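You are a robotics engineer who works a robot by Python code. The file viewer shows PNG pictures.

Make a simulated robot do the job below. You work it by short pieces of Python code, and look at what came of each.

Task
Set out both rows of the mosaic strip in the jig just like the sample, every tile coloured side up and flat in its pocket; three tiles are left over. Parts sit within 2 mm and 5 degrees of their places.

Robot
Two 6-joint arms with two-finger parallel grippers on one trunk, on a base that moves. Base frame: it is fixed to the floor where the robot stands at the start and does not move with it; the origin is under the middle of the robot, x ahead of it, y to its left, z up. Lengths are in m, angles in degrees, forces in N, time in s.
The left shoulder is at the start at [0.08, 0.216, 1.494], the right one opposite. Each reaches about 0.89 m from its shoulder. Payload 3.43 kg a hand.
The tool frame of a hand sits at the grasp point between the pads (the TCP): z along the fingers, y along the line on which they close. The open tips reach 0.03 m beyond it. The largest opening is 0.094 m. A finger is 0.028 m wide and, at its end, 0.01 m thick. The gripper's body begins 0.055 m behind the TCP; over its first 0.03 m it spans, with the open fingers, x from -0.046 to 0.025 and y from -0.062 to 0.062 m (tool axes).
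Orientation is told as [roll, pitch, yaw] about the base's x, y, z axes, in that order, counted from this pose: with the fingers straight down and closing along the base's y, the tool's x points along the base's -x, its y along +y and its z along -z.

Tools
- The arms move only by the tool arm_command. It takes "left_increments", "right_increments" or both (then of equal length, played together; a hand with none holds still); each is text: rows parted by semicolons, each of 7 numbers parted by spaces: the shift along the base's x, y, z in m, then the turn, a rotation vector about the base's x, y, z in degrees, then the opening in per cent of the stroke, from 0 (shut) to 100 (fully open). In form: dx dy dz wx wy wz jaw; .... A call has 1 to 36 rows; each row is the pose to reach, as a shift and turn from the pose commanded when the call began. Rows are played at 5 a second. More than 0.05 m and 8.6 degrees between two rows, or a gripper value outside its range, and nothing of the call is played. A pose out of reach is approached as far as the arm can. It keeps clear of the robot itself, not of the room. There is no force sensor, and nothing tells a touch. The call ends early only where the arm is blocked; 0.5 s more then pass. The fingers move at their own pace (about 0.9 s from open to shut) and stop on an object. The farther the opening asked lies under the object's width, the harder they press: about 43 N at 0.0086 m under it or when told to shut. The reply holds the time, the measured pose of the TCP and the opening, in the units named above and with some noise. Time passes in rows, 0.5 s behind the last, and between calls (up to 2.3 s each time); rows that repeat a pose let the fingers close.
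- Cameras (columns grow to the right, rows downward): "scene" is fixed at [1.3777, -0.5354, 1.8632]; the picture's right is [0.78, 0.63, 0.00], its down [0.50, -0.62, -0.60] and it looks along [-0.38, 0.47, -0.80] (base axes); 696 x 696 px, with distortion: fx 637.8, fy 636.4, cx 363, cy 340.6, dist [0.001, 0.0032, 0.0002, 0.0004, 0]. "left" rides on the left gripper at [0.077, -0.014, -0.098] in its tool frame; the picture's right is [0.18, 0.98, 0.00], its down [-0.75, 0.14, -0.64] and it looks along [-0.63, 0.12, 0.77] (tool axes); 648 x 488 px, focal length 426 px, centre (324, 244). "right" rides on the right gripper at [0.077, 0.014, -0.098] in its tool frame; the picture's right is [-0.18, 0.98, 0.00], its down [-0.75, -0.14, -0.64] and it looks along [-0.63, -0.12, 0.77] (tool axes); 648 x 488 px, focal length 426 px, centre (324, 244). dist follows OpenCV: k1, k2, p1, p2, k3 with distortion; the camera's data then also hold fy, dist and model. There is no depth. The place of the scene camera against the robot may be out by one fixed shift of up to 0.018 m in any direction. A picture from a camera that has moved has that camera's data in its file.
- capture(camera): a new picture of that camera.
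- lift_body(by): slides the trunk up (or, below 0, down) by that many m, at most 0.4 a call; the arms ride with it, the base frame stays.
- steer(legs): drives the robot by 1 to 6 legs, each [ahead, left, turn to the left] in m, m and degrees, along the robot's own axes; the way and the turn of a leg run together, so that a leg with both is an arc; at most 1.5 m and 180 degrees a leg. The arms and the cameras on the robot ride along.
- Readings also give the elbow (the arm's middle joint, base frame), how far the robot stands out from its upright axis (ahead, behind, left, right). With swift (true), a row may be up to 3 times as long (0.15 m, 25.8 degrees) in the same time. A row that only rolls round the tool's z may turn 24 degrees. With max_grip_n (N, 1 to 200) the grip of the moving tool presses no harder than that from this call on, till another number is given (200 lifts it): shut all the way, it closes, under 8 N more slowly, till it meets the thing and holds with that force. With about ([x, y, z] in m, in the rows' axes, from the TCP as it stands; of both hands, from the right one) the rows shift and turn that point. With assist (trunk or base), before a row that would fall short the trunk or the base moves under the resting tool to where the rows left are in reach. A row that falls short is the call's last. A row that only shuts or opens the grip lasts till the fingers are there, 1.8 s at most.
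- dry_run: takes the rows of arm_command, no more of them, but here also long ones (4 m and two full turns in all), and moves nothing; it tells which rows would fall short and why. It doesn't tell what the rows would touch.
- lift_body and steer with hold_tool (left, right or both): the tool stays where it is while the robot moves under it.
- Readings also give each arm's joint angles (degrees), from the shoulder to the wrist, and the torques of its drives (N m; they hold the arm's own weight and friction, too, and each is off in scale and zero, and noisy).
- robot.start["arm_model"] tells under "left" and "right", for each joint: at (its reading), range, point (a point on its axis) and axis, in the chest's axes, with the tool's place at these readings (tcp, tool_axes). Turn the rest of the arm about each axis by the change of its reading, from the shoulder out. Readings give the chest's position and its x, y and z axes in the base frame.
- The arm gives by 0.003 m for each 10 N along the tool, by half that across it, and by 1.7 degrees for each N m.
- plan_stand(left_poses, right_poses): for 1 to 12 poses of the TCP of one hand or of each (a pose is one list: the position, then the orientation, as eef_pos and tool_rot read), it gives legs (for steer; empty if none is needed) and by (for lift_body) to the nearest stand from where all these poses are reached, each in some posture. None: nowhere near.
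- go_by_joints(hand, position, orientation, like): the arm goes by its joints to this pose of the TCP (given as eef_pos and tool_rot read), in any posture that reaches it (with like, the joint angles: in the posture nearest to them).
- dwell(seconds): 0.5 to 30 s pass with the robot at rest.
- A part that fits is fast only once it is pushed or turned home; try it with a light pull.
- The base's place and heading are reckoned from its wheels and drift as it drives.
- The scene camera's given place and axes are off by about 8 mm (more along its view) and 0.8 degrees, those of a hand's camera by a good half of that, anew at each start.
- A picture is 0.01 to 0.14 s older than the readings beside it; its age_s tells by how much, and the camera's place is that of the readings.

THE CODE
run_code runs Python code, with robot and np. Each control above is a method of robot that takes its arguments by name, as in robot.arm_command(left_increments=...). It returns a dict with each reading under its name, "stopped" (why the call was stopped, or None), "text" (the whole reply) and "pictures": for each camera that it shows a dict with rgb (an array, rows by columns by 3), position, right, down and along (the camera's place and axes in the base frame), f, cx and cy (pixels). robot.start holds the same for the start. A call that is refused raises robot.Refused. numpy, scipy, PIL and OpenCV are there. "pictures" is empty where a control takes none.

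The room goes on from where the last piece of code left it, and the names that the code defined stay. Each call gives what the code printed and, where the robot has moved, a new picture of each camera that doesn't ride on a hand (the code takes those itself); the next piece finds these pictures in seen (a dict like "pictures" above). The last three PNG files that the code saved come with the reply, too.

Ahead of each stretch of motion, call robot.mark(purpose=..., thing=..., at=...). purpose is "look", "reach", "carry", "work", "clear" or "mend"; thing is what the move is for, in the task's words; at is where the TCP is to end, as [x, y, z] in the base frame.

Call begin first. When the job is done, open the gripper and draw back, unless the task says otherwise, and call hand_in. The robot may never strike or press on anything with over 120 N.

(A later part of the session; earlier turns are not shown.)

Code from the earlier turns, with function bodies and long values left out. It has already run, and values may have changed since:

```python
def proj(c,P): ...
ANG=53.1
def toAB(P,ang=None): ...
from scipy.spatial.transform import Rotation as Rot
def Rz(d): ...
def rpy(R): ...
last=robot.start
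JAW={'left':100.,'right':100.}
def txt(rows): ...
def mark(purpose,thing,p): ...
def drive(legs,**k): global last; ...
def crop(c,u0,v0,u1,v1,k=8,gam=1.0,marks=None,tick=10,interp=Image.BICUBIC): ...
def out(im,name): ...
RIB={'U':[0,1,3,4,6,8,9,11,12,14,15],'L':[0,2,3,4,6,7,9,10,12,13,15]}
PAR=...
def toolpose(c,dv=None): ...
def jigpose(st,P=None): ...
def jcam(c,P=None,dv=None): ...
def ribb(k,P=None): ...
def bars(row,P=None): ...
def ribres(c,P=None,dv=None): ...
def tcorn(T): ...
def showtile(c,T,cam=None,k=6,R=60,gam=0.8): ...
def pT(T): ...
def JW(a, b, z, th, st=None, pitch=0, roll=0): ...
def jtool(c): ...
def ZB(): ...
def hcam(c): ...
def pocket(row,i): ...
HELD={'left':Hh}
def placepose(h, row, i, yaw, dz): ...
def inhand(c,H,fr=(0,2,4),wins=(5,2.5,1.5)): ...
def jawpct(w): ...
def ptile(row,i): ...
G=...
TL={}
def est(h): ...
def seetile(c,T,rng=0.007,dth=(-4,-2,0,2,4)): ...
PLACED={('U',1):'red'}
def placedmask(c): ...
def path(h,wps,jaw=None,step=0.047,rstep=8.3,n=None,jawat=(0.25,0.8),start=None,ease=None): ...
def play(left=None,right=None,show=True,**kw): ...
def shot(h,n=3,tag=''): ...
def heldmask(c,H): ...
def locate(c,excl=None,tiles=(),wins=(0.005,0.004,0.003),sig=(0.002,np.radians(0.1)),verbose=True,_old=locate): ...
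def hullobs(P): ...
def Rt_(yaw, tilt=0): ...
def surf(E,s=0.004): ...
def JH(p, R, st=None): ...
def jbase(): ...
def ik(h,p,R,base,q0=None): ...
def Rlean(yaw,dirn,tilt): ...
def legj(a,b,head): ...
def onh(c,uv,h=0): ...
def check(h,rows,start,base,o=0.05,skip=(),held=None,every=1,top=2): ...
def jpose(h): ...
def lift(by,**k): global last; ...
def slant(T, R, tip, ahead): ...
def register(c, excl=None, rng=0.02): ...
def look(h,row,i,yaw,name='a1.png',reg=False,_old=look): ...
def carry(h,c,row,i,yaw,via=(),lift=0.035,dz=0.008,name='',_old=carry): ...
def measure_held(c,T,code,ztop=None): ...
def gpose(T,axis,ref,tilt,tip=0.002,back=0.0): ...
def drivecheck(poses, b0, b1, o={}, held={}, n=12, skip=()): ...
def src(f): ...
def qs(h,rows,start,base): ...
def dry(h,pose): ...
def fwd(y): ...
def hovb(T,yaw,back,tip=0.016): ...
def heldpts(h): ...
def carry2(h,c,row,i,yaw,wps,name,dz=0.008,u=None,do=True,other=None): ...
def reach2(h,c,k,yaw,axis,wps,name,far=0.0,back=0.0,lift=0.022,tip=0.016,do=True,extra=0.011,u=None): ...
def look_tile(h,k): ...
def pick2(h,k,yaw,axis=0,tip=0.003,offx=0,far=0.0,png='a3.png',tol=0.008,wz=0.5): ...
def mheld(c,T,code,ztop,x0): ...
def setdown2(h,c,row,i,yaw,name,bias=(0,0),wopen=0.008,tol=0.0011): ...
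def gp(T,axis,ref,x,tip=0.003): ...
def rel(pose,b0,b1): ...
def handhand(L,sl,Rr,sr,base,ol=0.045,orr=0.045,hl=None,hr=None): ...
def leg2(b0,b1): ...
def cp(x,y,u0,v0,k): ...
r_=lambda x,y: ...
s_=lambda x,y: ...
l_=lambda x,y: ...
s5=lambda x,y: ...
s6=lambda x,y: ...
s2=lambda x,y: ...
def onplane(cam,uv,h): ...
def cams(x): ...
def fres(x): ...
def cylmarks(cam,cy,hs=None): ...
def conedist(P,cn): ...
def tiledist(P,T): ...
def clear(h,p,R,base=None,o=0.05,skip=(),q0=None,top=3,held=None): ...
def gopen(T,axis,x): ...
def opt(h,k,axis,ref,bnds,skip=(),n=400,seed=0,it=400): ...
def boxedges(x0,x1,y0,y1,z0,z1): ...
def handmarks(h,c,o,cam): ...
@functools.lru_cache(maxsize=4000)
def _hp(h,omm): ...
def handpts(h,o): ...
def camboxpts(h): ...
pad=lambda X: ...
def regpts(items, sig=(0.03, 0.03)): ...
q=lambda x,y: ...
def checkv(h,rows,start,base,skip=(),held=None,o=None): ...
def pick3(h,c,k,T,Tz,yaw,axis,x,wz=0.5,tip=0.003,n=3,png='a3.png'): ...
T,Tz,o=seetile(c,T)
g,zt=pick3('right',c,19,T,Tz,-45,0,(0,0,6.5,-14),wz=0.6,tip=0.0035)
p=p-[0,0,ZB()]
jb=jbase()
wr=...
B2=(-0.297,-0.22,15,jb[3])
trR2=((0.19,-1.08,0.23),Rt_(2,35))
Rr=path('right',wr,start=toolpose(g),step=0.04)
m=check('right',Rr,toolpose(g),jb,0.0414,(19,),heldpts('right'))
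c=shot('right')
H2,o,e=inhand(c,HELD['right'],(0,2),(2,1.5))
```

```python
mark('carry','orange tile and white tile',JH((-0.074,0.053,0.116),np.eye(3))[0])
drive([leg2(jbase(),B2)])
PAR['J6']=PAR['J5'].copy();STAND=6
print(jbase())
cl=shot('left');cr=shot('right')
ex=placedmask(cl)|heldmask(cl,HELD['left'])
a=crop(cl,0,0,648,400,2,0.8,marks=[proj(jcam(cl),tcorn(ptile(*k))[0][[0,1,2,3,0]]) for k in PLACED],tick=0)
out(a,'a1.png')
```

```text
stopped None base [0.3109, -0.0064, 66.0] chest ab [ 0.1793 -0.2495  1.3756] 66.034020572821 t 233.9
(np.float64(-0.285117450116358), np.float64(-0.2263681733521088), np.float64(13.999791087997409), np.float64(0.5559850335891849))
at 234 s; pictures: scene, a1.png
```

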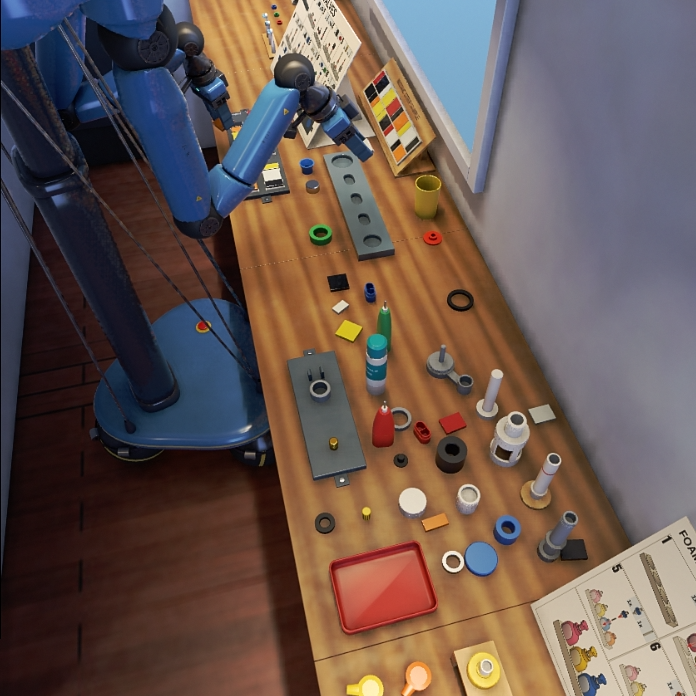

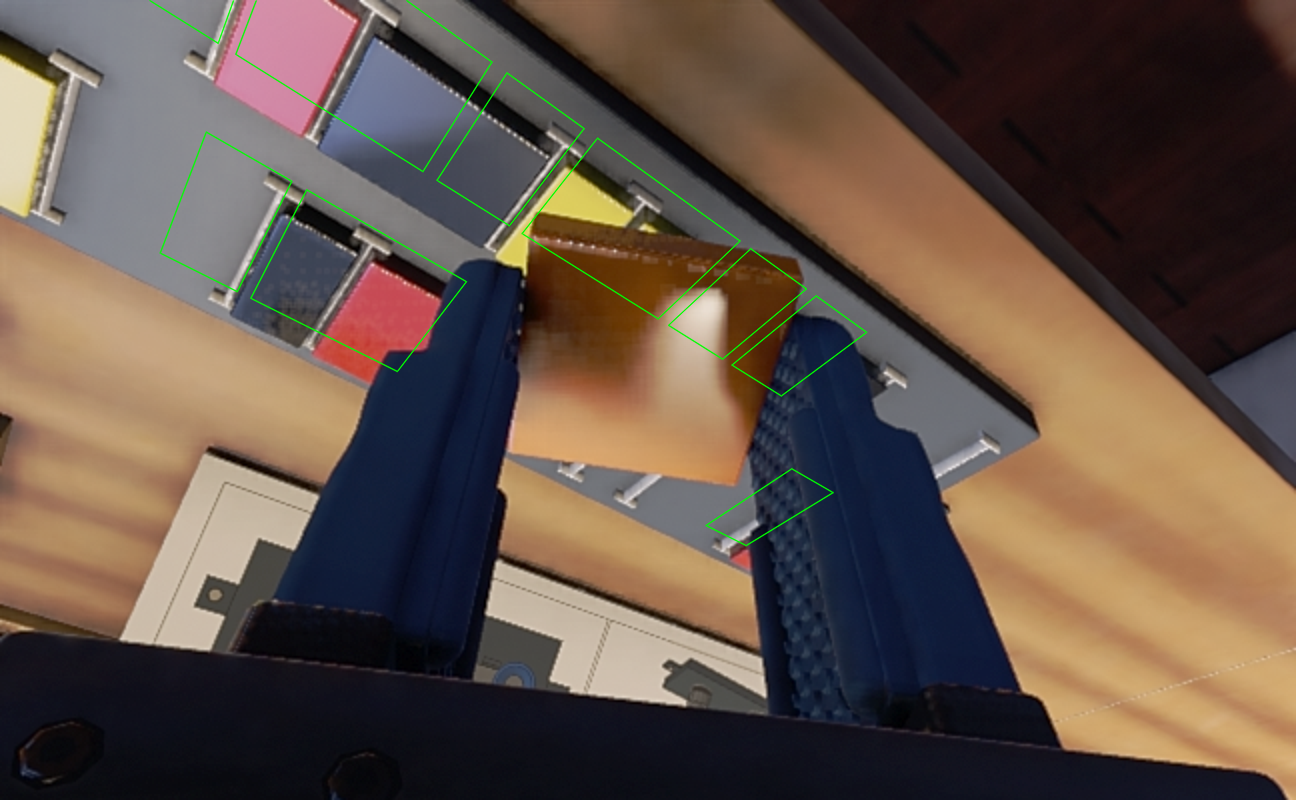

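```python
def ribend(row,i,end): return np.array([bars(row)[end],ribb(RIB[row][i]),-ZB()])
q=lambda x,y:cp(x,y,0,0,2)
regpts([(cl,ribend('U',6,0),q(285,187)),(cl,ribend('U',6,1),q(222,299)),(cl,ribend('U',7,0),q(76,70)),(cl,ribend('U',7,1),q(47,214)),(cl,ribend('L',0,0),q(990,446)),(cl,ribend('L',5,0),q(565,138))])
ex=placedmask(cl)|heldmask(cl,HELD['left']);locate(cl,ex)
out(crop(cl,0,0,648,400,2,0.8,marks=[proj(jcam(cl),tcorn(ptile(*k))[0][[0,1,2,3,0]]) for k in PLACED]+[o[4] for o in cl['rib']],tick=0),'a1.png')
jb=jbase();p,R=jtool(cl);print(p,rpy(R),jpose('right')[0])
wps=[JH((-0.02,0.02,0.088),Rt_(58,5))]
rows=carry2('left',cl,'U',7,90,wps,'orange tile',do=False);print(qs('left',rows,toolpose(cl),jb))
handhand(rows,toolpose(cl),np.array([[0,0,0,0,0,0,0.]]),est('right'),jb)
```

```text
res [-0.2  0.7  3.1  1.6  0.1 -0.4 -2.  -1.7  0.1 -2.2  0.   0.8] base [-0.2851 -0.2264 13.9998  0.556 ] -> [-0.2936 -0.2472 14.1818  0.5564]
locate 120 n 10 13 rms 0.25 dv [ 0.36 -0.35 -1.84  1.11 -0.42  4.47] sd [0.21 0.13 0.17] tool [-64.24  22.98  99.35] [  0.08 -12.88  28.  ]
[-0.0642  0.023   0.0993] [  0.0843 -12.879   27.9991] [ 0.1976 -0.3321  0.2304]
left worst (54, 'bluefun', 'fingers') (83, 'board1', 'fingers') row 10 of 11 [ 0.031 -0.055  0.057] | max ik err 0.0 | end (54, 'bluefun', 'fingers') [ -21.   -7.    0.  117.    0. -109.   97.]
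[[ -59   25  111   -7  -27    0  141   -5 -103   23    0]
 [ -48   28  105   -7  -24    0  138   -5 -105   29    0]
 [ -35   28   98   -7  -20    0  135   -5 -107   37    0]
 [ -25   24   92   -8  -17    0  132   -5 -109   45    0]
 [ -18   17   86   -9  -16    0  129   -4 -111   54    0]
 [ -11    7   83  -11  -14    0  127   -3 -112   64    0]
 [  -2   -5   79  -13  -13    0  125   -2 -112   74    0]
 [   9  -22   74  -15  -11    0  123   -1 -112   85    0]
 [  21  -39   66  -18   -9    0  120    0 -111   93    0]
 [  29  -52   59  -21   -8    0  117    0 -110   96    0]
 [  31  -55   57  -21   -7    0  117    0 -109   97    0]]
hand to hand [291, 289, 280, 261, 244, 228, 212, 196, 183, 174, 172]
at 234 s; pictures: a1.png
```

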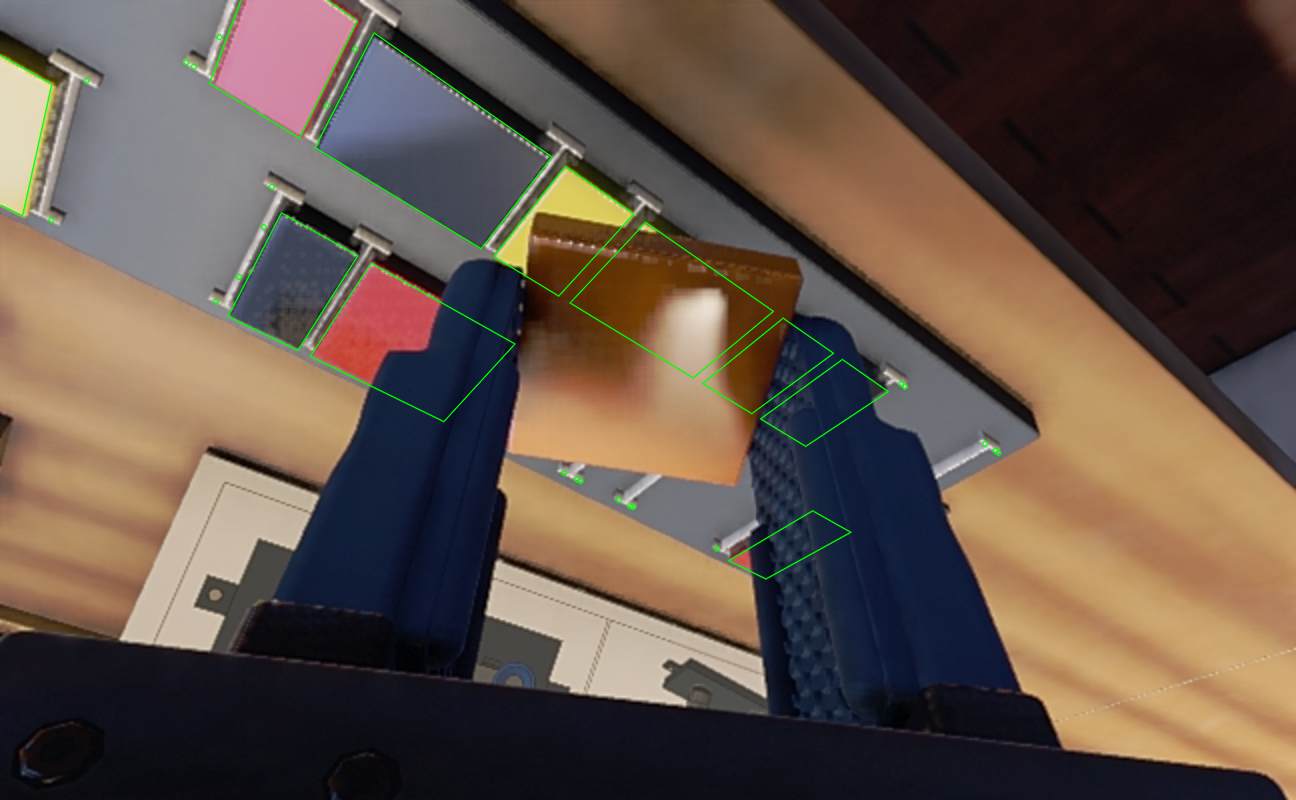

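```python
print((PAR['J6']*1e3).round(1),(PAR['J3']*1e3).round(1))
PAR['J6'][2:5]=PAR['J3'][2:5];cl['dv'][:]=0
register(cl,ex,rng=0.004);locate(cl,ex);jb=jbase();print(jb)
wps=[JH((-0.018,0.0,0.088),Rt_(58,5))]
rows=carry2('left',cl,'U',7,90,wps,'orange tile')
c=look('left','U',7,90)
```

```text
[477.6  -8.5 834.5   0.5   1.  -21.8] [471.3  -7.7 835.4  -0.5   0.9 -19.5]
register (np.float64(2734.867675275399), 0, array([0.    , 0.0005, 0.    ]), np.float64(1102.3952068051076))
stand 6 [477.5  -8.2 835.4  -0.5   0.9 -27.8]
locate 120 n 10 13 rms 0.23 dv [-0.02  0.05 -1.16  1.72 -0.22 -0.21] sd [0.19 0.13 0.16] tool [-64.12  22.74  99.17] [  0.15 -12.93  28.06]
(np.float64(-0.29182502562621726), np.float64(-0.24975430447150357), np.float64(14.528086674848922), np.float64(0.5553166472751492))
left worst (54, 'bluefun', 'fingers') (83, 'board1', 'fingers') row 10 of 11 [ 0.031 -0.055  0.057] | max ik err 0.0 | end (54, 'bluefun', 'fingers') [ -21.   -7.    0.  117.    0. -109.   97.]
left 11 rows ab [ 0.5072 -0.0635  0.8785] rpy [ -0.19   0.2  141.48] open 0.0413 read-cam [ 0.0004  0.0003 -0.001 ] chest z 1.3763 t 236.4
locate 122 n 8 10 rms 0.22 dv [-1.7  -0.23 -0.58  0.16 -0.46 -4.29] sd [0.07 0.07 0.11] tool [ 30.17 -53.36  42.06] [-0.27  0.18 89.73]
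in hand now dx -0.09 dth -0.29 rms 0.45 n 10 | bottom off centre [-1.18  1.86] z 8.49 yaw -0.33
at 236 s; pictures: scene, a1.png
```

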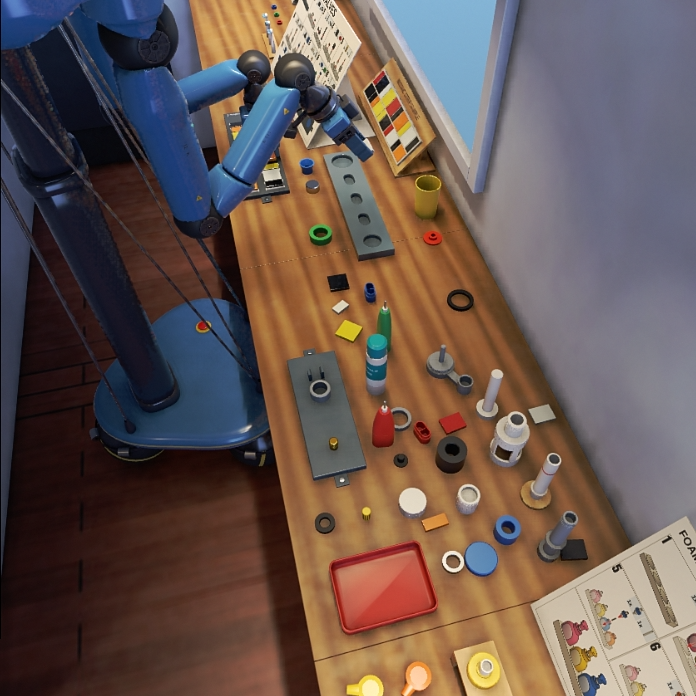

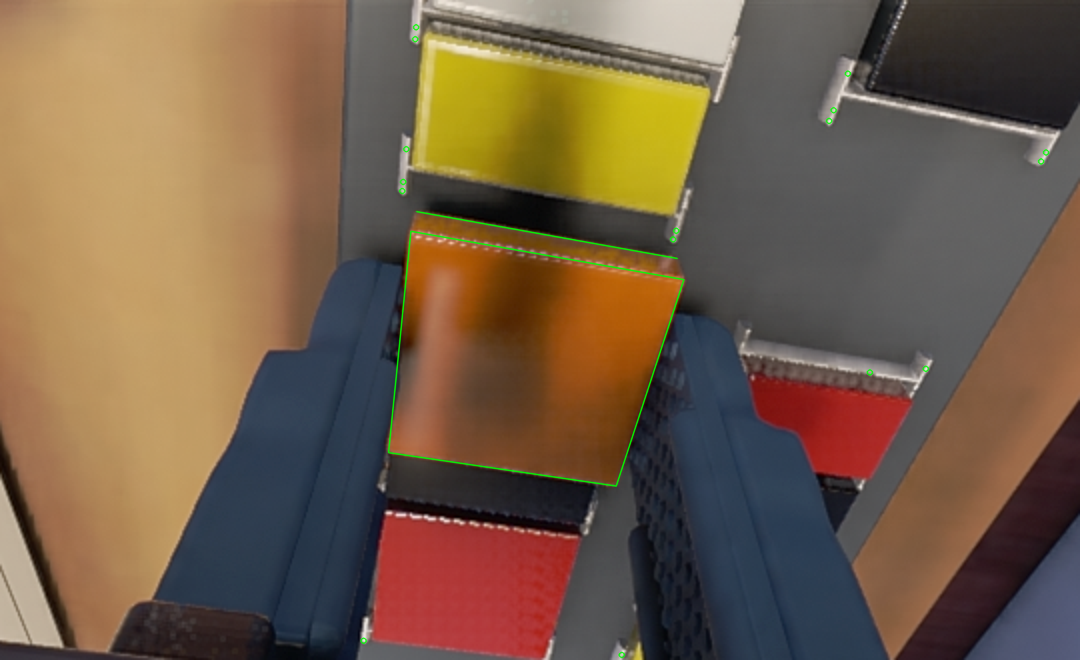

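```python
c,ok=setdown2('left',c,'U',7,90,'orange tile',bias=(0.1,-0.2));cU7=c
```

```text
inc [ 0.0024 -0.0002 -0.0115 -0.0954  0.3124  0.3338  0.    ]
left 3 rows ab [ 0.5098 -0.065   0.8681] rpy [  0.25   0.11 141.82] open 0.0413 read-cam [ 0.0001 -0.      0.0002] chest z 1.3755 t 237.3
locate 123 n 4 8 rms 0.27 dv [-1.12 -0.89 -0.3  -0.46  0.8  -0.99] sd [0.08 0.07 0.15] tool [ 32.49 -55.65  32.55] [ 0.24  0.07 90.25]
in hand now dx -0.40 dth -0.19 rms 0.91 n 10 | bottom off centre [ 0.85 -0.35] z -1.02 yaw 0.19
left 1 rows ab [ 0.5101 -0.0651  0.8677] rpy [  0.26   0.11 141.81] open 0.0494 read-cam [ 0.     -0.0001  0.0002] chest z 1.3757 t 237.8
locate 124 n 8 12 rms 0.26 dv [-1.32 -0.97 -0.39  0.18 -0.65  0.08] sd [0.06 0.05 0.08] tool [ 32.51 -55.56  32.07] [ 0.18  0.11 90.31]
set: off [-0.23  0.32] 0.46 rms 0.41 8
at 238 s; pictures: scene, a1.png, a2.png
```

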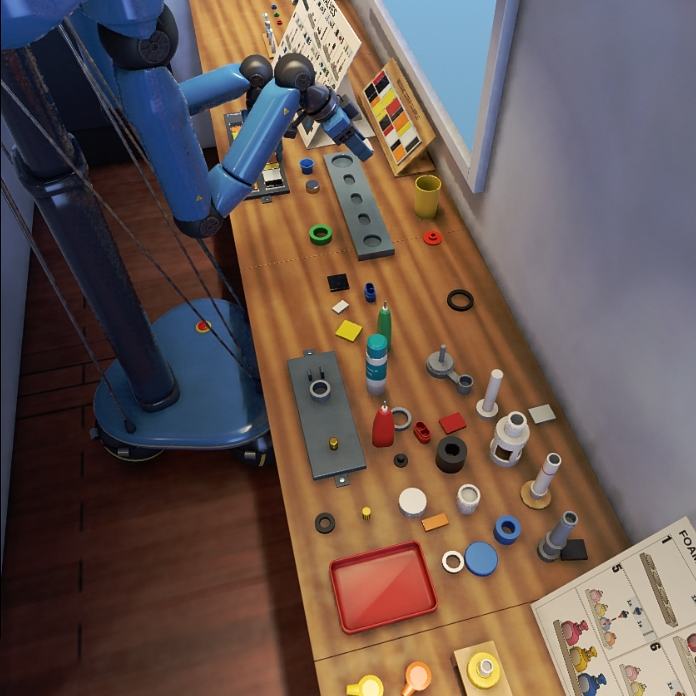

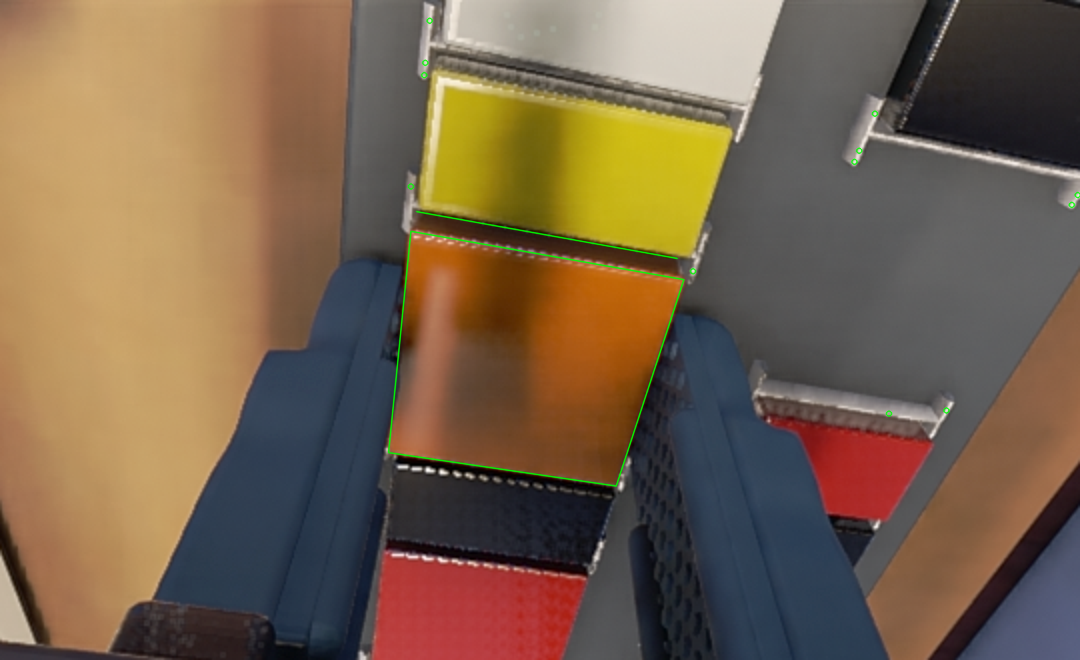

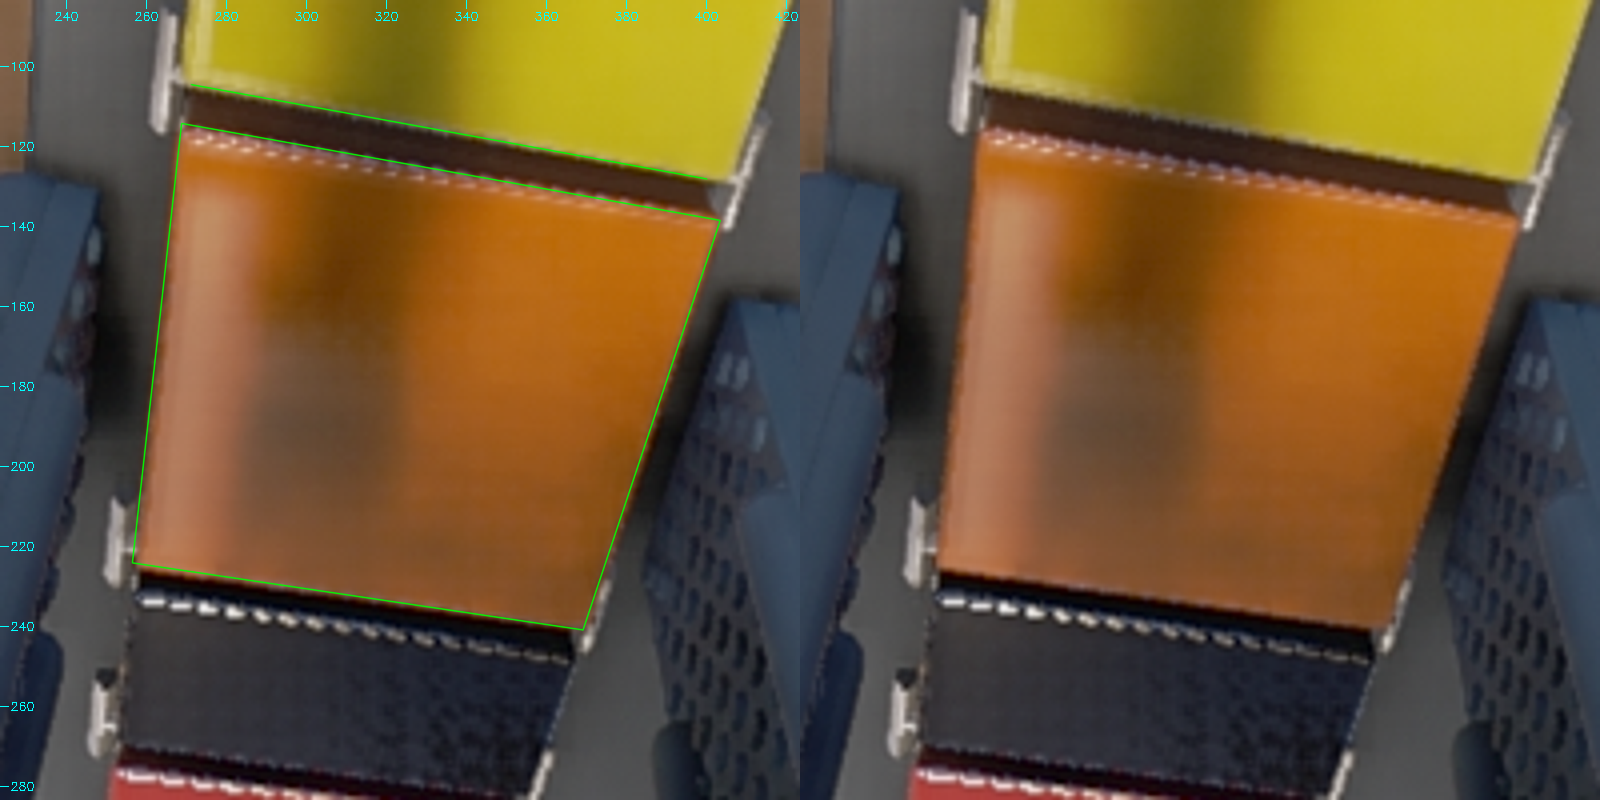

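```python
def shiftJ(Rm,t):
    o,Rj=jigpose(STAND);o2=o+Rj@t;R2=Rj@Rm;PAR['J%d'%STAND]=np.r_[toAB(o2),Rot.from_matrix(Rz(-ANG)@R2).as_rotvec()]
def adopt(c,dyaw=0):
    # move the stand's frame so that this picture's correction in a, b vanishes; turn it by dyaw (deg) about the tool
    p1,R1=jtool(c);dv=c['dv'].copy();c['dv'][:2]=0;p0,_=jtool(c);Rm=Rz(dyaw);t=p0-Rm@p1;t[2]=0;shiftJ(Rm,t);c['dv'][5]+=np.radians(dyaw)
adopt(cU7,0.2);jb=jbase();print(jb,jtool(cU7)[0],rpy(jtool(cU7)[1]))
p,R=jtool(cU7);parkL=((-0.12,0.30,0.10),Rlean(22,55,8))
wl=[JW(p[0],p[1],p[2]+0.022,90),JH((0.0,0.02,0.08),Rt_(78)),JH((-0.06,0.17,0.092),Rlean(50,45,4)),JH(*parkL)]
L=path('left',wl,jawpct(0.046),start=toolpose(cU7))
cr=shot('right')
wps=[JH((0.125,-0.17,0.135),Rlean(50,30,17)),JH((0.06,-0.02,0.085),Rlean(80,50,3))]
Rr=carry2('right',cr,'U',3,90,wps,'white tile',do=False);Rr=np.r_[np.zeros((1,7)),Rr]
check('left',L,toolpose(cU7),jb,0.05);handhand(L,toolpose(cU7),Rr,toolpose(cr),jb)
print(qs('left',L,toolpose(cU7),jb));print(qs('right',Rr,toolpose(cr),jb))
n=max(len(L),len(Rr));print(robot.dry_run(left_increments=txt(pad(L)),right_increments=txt(pad(Rr)))['text'])
```

```text
(np.float64(-0.292583675024269), np.float64(-0.24700794350195987), np.float64(14.3280866094847), np.float64(0.5554185977553506)) [ 0.0325 -0.0556  0.0321] [ 0.1787  0.1106 90.3098]
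right worst (47, 'bluefun', 'fingers') (68, 'board1', 'fingers') row 9 of 15 [ 0.072 -0.051  0.093] | max ik err 0.0 | end (76, 'board1', 'fingers') [-55.  34.   0.  60.   0. -94. -20.]
left worst (51, 'bluefun', 'fingers') (83, 'board1', 'fingers') row 0 of 14 [ 0.033 -0.056  0.067] | max ik err 0.0 | end (192, 'bench', 'arm') [  52.   -2.    0.  119.    2. -109.  -43.]
hand to hand [166, 170, 197, 214, 231, 248, 262, 266, 245, 224, 203, 183, 164, 150, 141, 139]
[[  33  -56   67  -21   -7    0  118    0 -111   97    0]
 [  27  -43   75  -19   -8    0  120    0 -113   91    0]
 [   9   -1   78  -11  -10    0  123    0 -113   77    0]
 [  -7   37   82   -3  -12    0  126    0 -113   63    0]
 [ -21   72   85    5  -13    0  127   -1 -113   49    0]
 [ -34  107   88   13  -13    0  128   -1 -112   34    0]
 [ -48  141   90   21  -12    0  128   -1 -112   20    0]
 [ -62  174   92   28  -11    0  127    0 -112    6    0]
 [ -76  206   94   35  -10    0  126    0 -111   -7    0]
 [ -90  236   96   41   -7    0  124    0 -111  -19    0]
 [-104  266   98   46   -5    0  122    1 -110  -30    0]
 [-114  288   99   50   -3    0  120    1 -109  -39    0]
 [-119  298  100   51   -2    0  119    2 -109  -42    0]
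 [-120  300  100   52   -2    0  119    2 -109  -43    0]]
[[ 197 -331  229   -8   -3    0  140  -11 -103   13    0]
 [ 193 -322  222   -9   -4    0  139  -10 -103   12    0]
 [ 184 -303  207  -12   -4    0  137   -9 -103    8    0]
 [ 173 -278  191  -15   -4    0  135   -8 -103    5    0]
 [ 161 -251  175  -19   -4    0  132   -7 -104    1    0]
 [ 148 -223  160  -23   -2    0  128   -6 -104   -2    0]
 [ 135 -193  145  -28   -1    0  124   -5 -105   -5    0]
 [ 121 -162  131  -32    2    0  119   -4 -106   -7    0]
 [ 106 -127  118  -36    5    0  114   -4 -106  -10    0]
 [  89  -90  105  -41    9    0  107   -3 -107  -13    0]
 [  72  -51   93  -45   14    0   98   -2 -106  -15    0]
 [  57  -11   83  -49   19    0   88   -1 -105  -18    0]
 [  45   33   75  -52   26    0   77    0 -102  -20    0]
 [  36   65   66  -54   31    0   67    0  -98  -21    0]
 [  32   79   59  -55   34    0   61    0  -95  -21    0]
 [  31   82   57  -55   34    0   60    0  -94  -20    0]]
every row is in reach
at 238 s; pictures: scene
```

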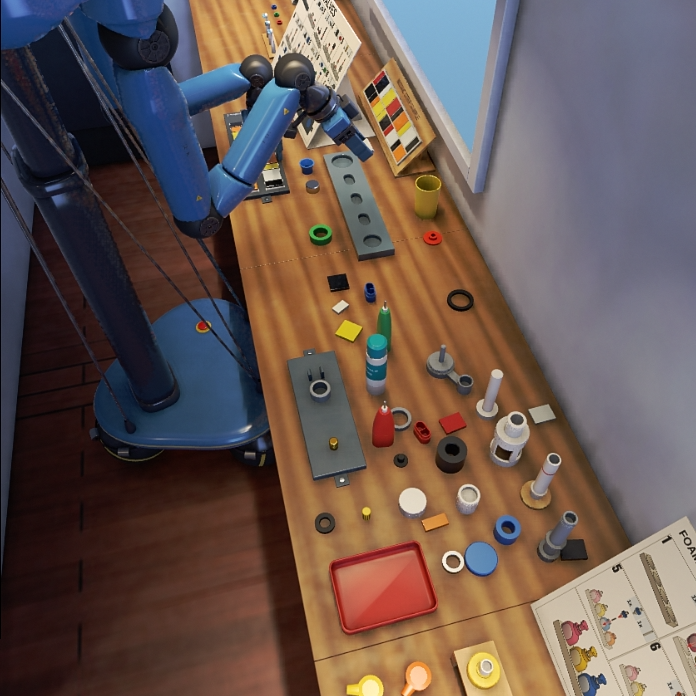

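```python
mark('carry','white tile',placepose('right','U',3,90,-0.003)[0]);play(L,Rr[1:])
c=look('right','U',3,90)
```

```text
left 15 rows ab [0.3641 0.2921 0.9198] rpy [ 4.17 -6.57 73.11] open 0.0466 read-cam [-0.0002  0.0016 -0.0006] chest z 1.3757 t 241.2
right 15 rows ab [0.5096 0.072  0.8776] rpy [ -0.01   0.12 141.7 ] open 0.0413 read-cam [-0.0003 -0.0005 -0.0006] chest z 1.3757 t 241.2
locate 126 n 9 6 rms 0.59 dv [ 0.47  1.03 -0.2  -0.72  0.3  -0.06] sd [0.07 0.09 0.13] tool [29.59 81.74 41.83] [-0.02  0.11 89.99]
in hand now dx -0.20 dth -0.16 rms 0.24 n 10 | bottom off centre [-1.9  -0.54] z 8.59 yaw 0.03
at 241 s; pictures: scene, a1.png
```

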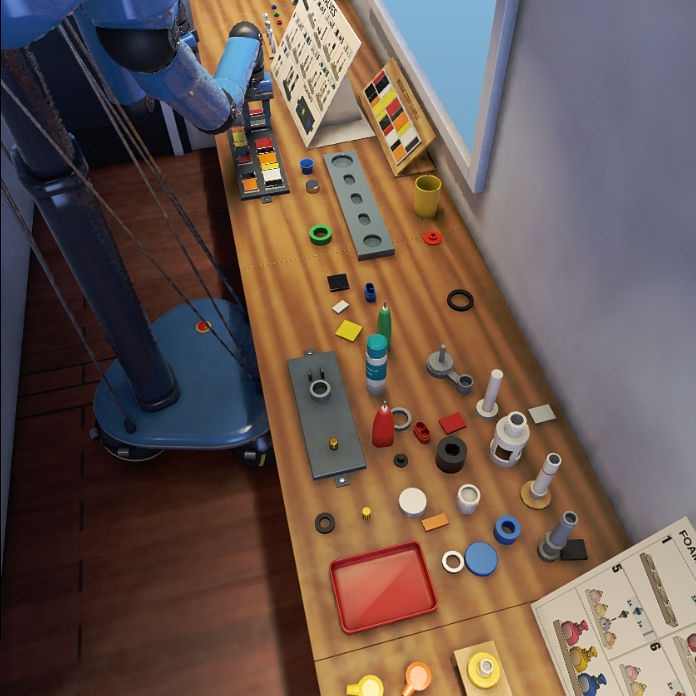

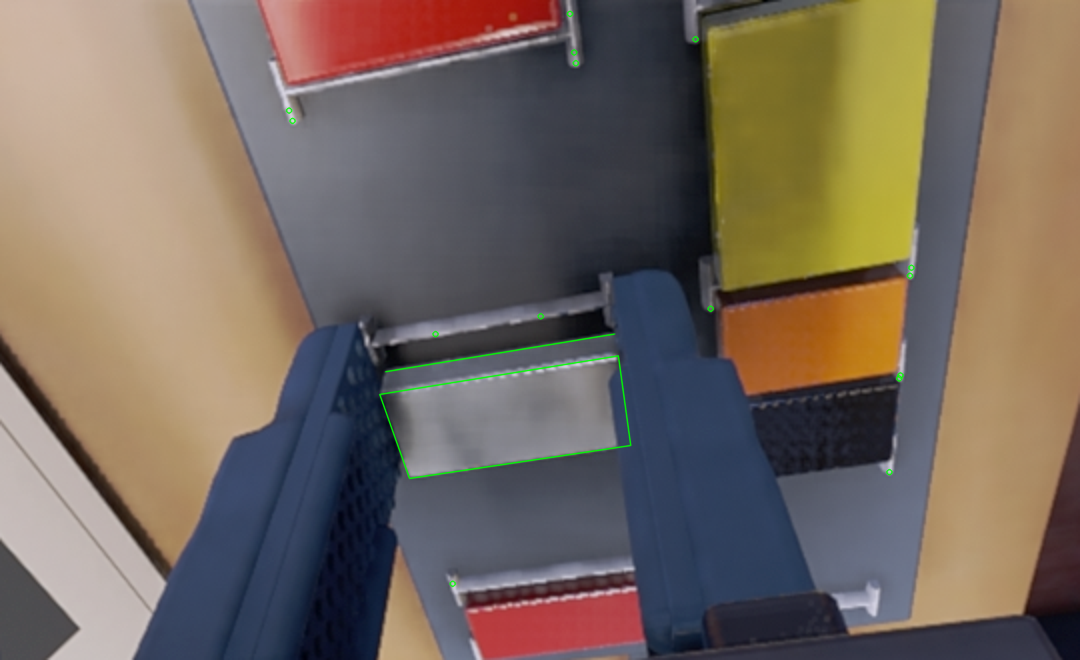

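```python
print(np.round(ribres(c),2),[o[0] for o in c['rib']],[np.round(o[4]).tolist() for o in c['rib']])
HELD['right'][0]=0.0075
c2=shot('right');locate(c2,heldmask(c2,HELD['right'])|placedmask(c2));print(np.round(ribres(c2),2))
```

```text
[ 0.25 -0.07 -0.01 -0.32  0.28 -0.04 -0.01  0.1   0.15 -0.16 -2.21  0.02  0.03  0.03  0.15] ['b', 's', 's', 'b', 'b', 's', 'b', 's', 's', 'b', 's', 'b', 's', 's', 's'] [[286.0, 291.0], [330.0, 158.0], [277.0, 167.0], [345.0, 6.0], [347.0, 26.0], [347.0, 31.0], [204.0, 55.0], [206.0, 60.0], [504.0, 236.0], [510.0, 187.0], [509.0, 189.0], [515.0, 133.0], [515.0, 137.0], [415.0, 154.0], [407.0, 19.0]]
locate 127 n 9 6 rms 0.59 dv [ 0.47  1.03 -0.2  -0.7   0.32 -0.06] sd [0.07 0.09 0.13] tool [29.59 81.74 41.83] [-0.02  0.11 89.99]
[ 0.25 -0.08 -0.   -0.31  0.29 -0.04 -0.01  0.09  0.15 -0.16 -2.22  0.01  0.02  0.04  0.17]
at 241 s; pictures: none, as the robot has not moved
```

```python
c,ok=setdown2('right',c2,'U',3,90,'white tile',bias=(0.2,0.3))
```

```text
inc [ 0.0007  0.0019 -0.0116  0.0535  0.0951 -0.0308  0.    ]
right 3 rows ab [0.511  0.0732 0.8651] rpy [  0.02  -0.34 141.7 ] open 0.0413 read-cam [0.0006 0.0002 0.0011] chest z 1.3779 t 242.2
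locate 128 n 7 7 rms 0.43 dv [ 1.71  0.64  0.07 -0.99  0.93  0.72] sd [0.05 0.07 0.13] tool [31.98 81.63 30.41] [ 0.04 -0.37 90.03]
in hand now dx 0.39 dth 0.78 rms 0.68 n 9 | bottom off centre [ 0.45 -0.51] z -2.78 yaw 0.07
right 1 rows ab [0.5133 0.072  0.8656] rpy [  0.13  -0.17 141.72] open 0.0491 read-cam [ 0.0002  0.001  -0.0004] chest z 1.3753 t 243.0
locate 129 n 5 5 rms 0.13 dv [ 0.52  0.1  -0.28 -0.19  0.79  0.71] sd [0.06 0.07 0.14] tool [33.33 81.42 29.84] [ 0.12 -0.23 90.06]
set: off [ 0.4  -0.37] 0.21 rms 0.04 7
at 243 s; pictures: scene, a1.png, a2.png
```

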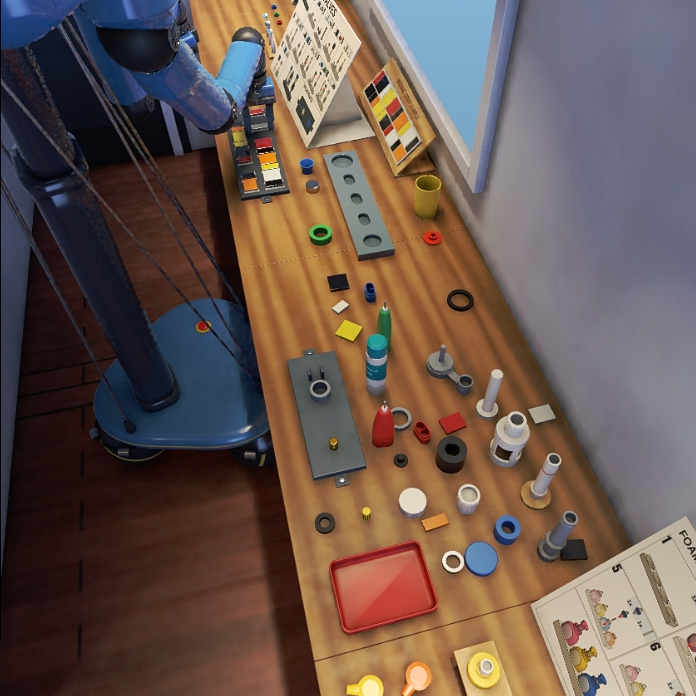

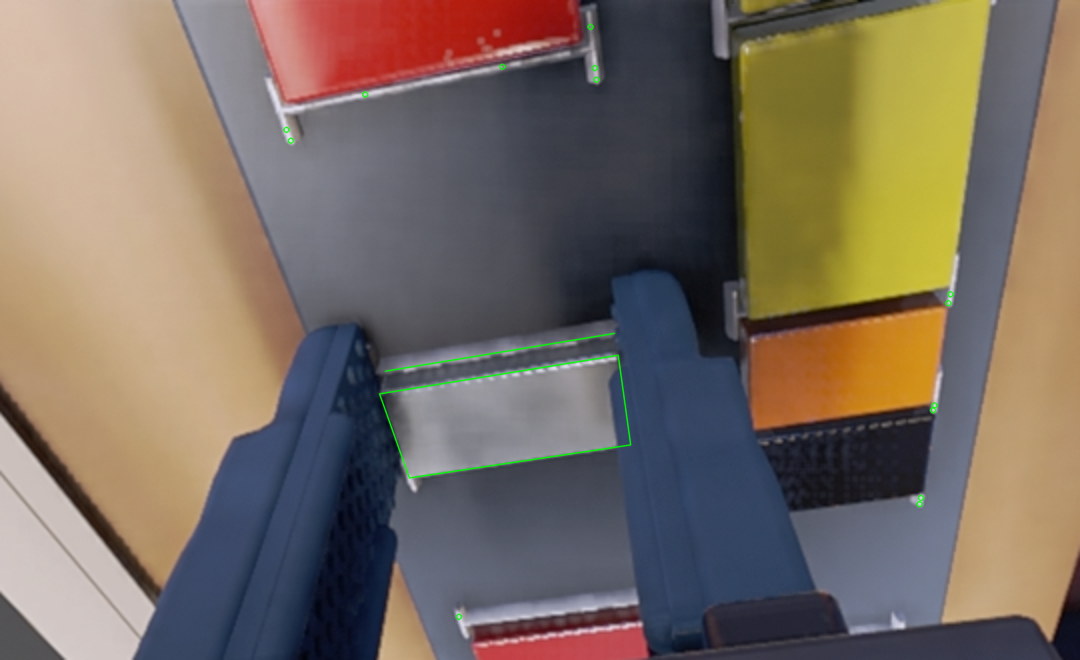

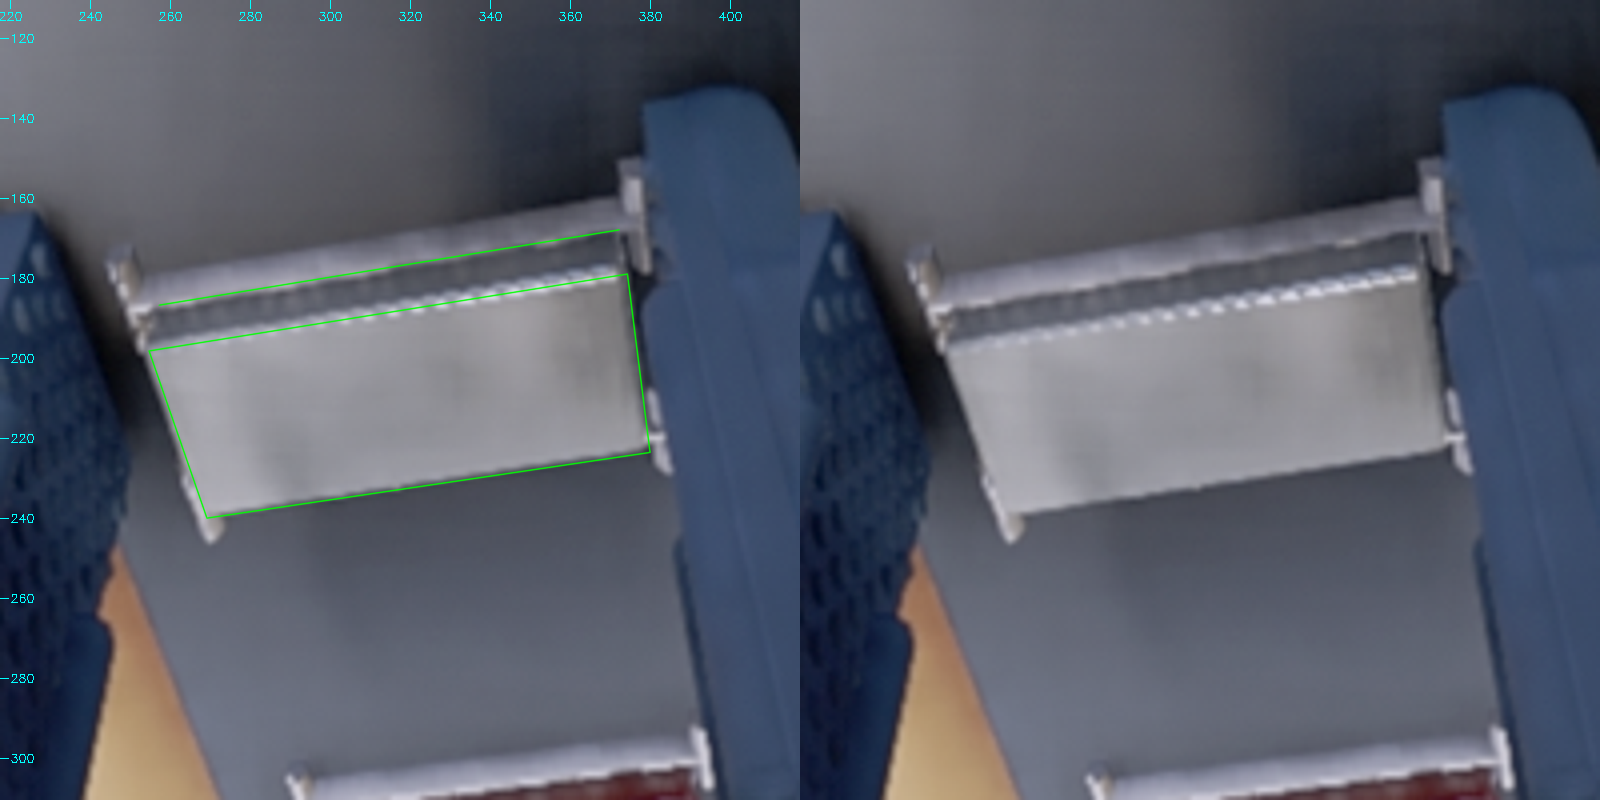

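```python
wps=[JH((0.038,0.01,0.077),Rt_(90)),JH((0.075,-0.27,0.08),Rt_(89))]
rows=reach2('right',c,7,88,0,wps,'black tile',do=False)
m=check('right',rows,toolpose(c),jbase(),0.04);print(qs('right',rows,toolpose(c),jbase())[:,:3].T);assert m>=18
mark('reach','black tile',hovb(TL[7],88,0,0.003)[0]);play(right=rows)
c,T=look_tile('right',7)
```

```text
right worst (29, 'bluefun', 'fingers') (95, 'board1', 'fingers') row 6 of 19 [ 0.055 -0.132  0.079] | max ik err 0.0 | end (34, 'bluecap', 'fingers') [  29.  -11.    0.  118.   -0. -107. -102.]
right worst (29, 'bluefun', 'fingers') (95, 'board1', 'fingers') row 6 of 19 [ 0.055 -0.132  0.079] | max ik err 0.0 | end (34, 'bluecap', 'fingers') [  29.  -11.    0.  118.   -0. -107. -102.]
[[  33   34   37   41   45   50   55   60   66   71   77   82   88   95  101  106  111  112  113]
 [  81   65   18  -20  -57  -94 -132 -169 -207 -244 -281 -319 -357 -394 -431 -467 -492 -504 -506]
 [  65   73   77   78   78   79   79   80   80   80   80   79   77   74   69   64   55   48   46]]
right 19 rows ab [ 0.5804 -0.5149  0.8667] rpy [ -0.11   0.07 139.79] open 0.052 read-cam [ 0.0022  0.0009 -0.0004] chest z 1.3753 t 247.3
tile a 111.5 b -506.7 th -2.45 ztop rms 0.52 12 | z free: dz -1.88 0.28 | size [41.23 40.92] 0.09 | tool [ 114.8 -504.1   31. ] [-0.2  0.  88.1]
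at 247 s; pictures: scene, a1.png
```

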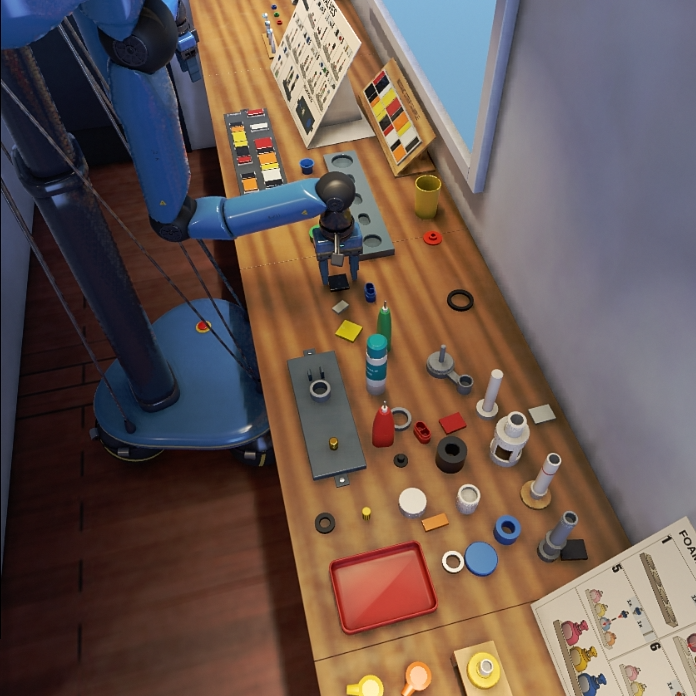

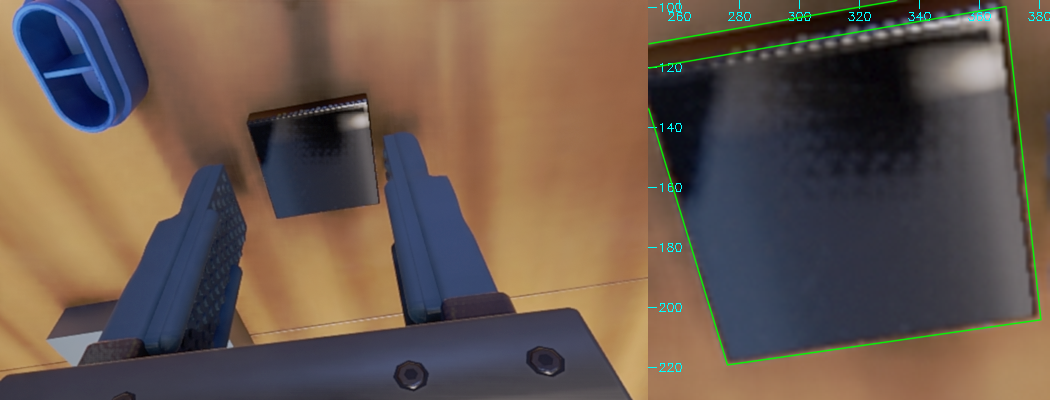

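```python
TL[7]=T.copy()
g=pick2('right',7,88,0,wz=0.2)
wps=[JH((0.110,-0.498,0.057),Rt_(88)),JH((0.08,-0.33,0.08),Rt_(89)),JH((0.048,-0.05,0.079),Rt_(90))]
rows=carry2('right',g,'U',2,90,wps,'black tile',do=False);print(len(rows));print(qs('right',rows,toolpose(g),jbase())[:,:3].T)
```

```text
tile a 112.3 b -506.7 th -2.22 ztop rms 0.59 9 | z free: dz -1.89 0.28 | size [41.43 40.92] 0.05 | tool [ 114.8 -504.1   31. ] [-0.2  0.  88.1]
right inc [ 0.0003 -0.0035 -0.0129 -0.0956  0.1327 -0.2926 55.7748]
right 4 rows ab [ 0.5759 -0.5174  0.8528] rpy [  0.08   0.11 139.78] open 0.0413 read-cam [ 0.0014 -0.0009  0.0017] chest z 1.3753 t 249.3
tool z 18.09 18.18
[(np.float64(-4.18), 1, 0.0), (np.float64(0.26), 10, 0.3), (np.float64(0.26), 10, 0.3), (np.float64(0.26), 10, 0.3), (np.float64(4.51), 4, 0.56)]
held a 0.3 b 0.0 th 0.19 ztop -25.82 size 41.44 x 41.44 x 7.36 rms 0.3 10 | free width 41.19 0.04 x 0.21 th 0.2 | tip over bottom 3.18
right worst (31, 'bluefun', 'fingers') (91, 'board1', 'held') row 9 of 18 [ 0.057 -0.134  0.08 ] | max ik err 0.0 | end (73, 'board1', 'fingers') [-57.  44.   0.  42.   0. -86. -19.]
18
[[ 110  108  101   92   82   76   71   66   61   57   52   48   44   40   36   33   32   31]
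 [-501 -479 -440 -393 -345 -303 -261 -219 -177 -134  -92  -50   -7   36   77  107  120  123]
 [  54   65   73   78   80   80   80   80   80   80   79   79   78   76   73   66   58   57]]
at 249 s; pictures: scene, a3.png
```

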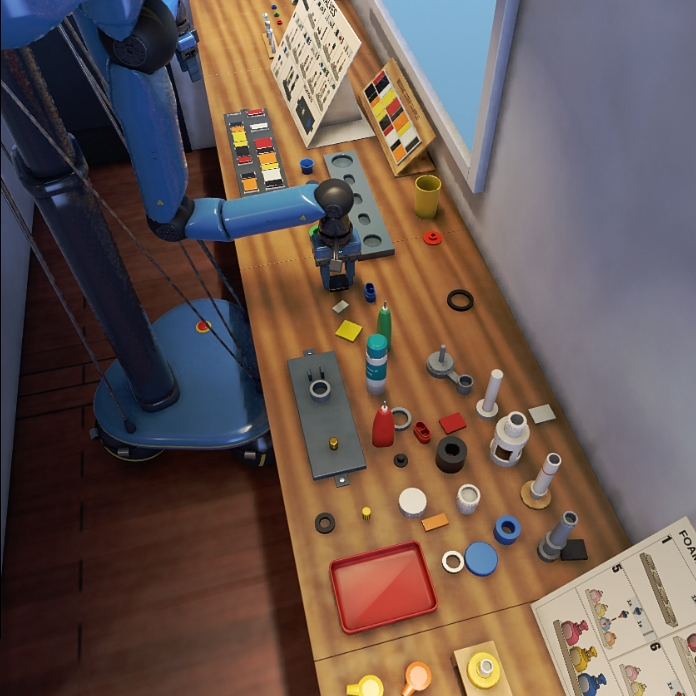

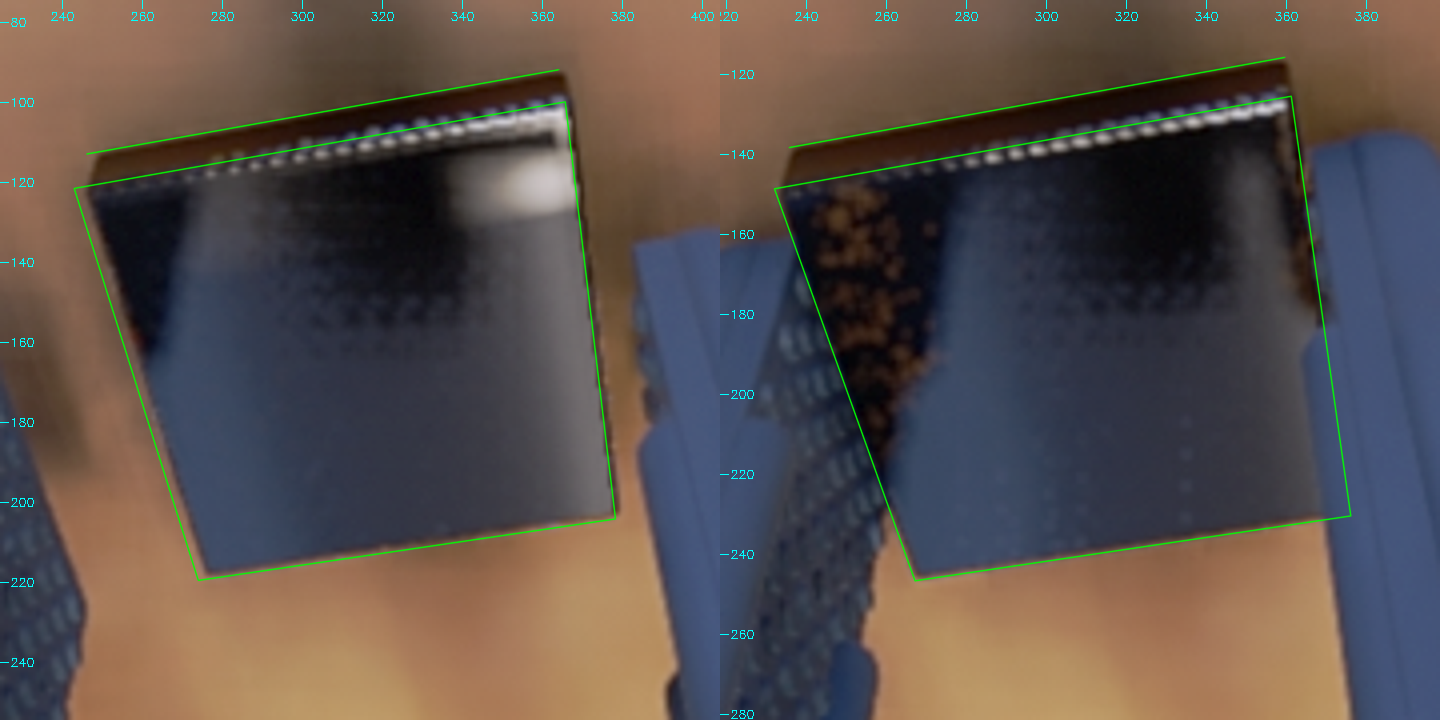

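```python
print(handhand(np.array([[0,0,0,0,0,0,49.]]),est('left'),rows[-4:],toolpose(g),jbase()))
mark('carry','black tile',placepose('right','U',2,90,-0.003)[0]);play(right=rows)
c=look('right','U',2,90)
```

```text
hand to hand [146, 131, 125, 124]
124
right 18 rows ab [0.5133 0.1114 0.8759] rpy [ -0.16   0.2  141.38] open 0.0413 read-cam [0.0001 0.0004 0.0008] chest z 1.3753 t 253.3
locate 133 n 8 7 rms 0.26 dv [ 1.13  0.08 -0.03  0.27 -1.5   0.25] sd [0.09 0.08 0.16] tool [ 32.46 120.24  40.99] [-0.28  0.23 89.69]
in hand now dx -0.19 dth -0.18 rms 0.20 n 10 | bottom off centre [ 1.13 -3.18] z 7.81 yaw -0.11
at 253 s; pictures: scene, a1.png
```

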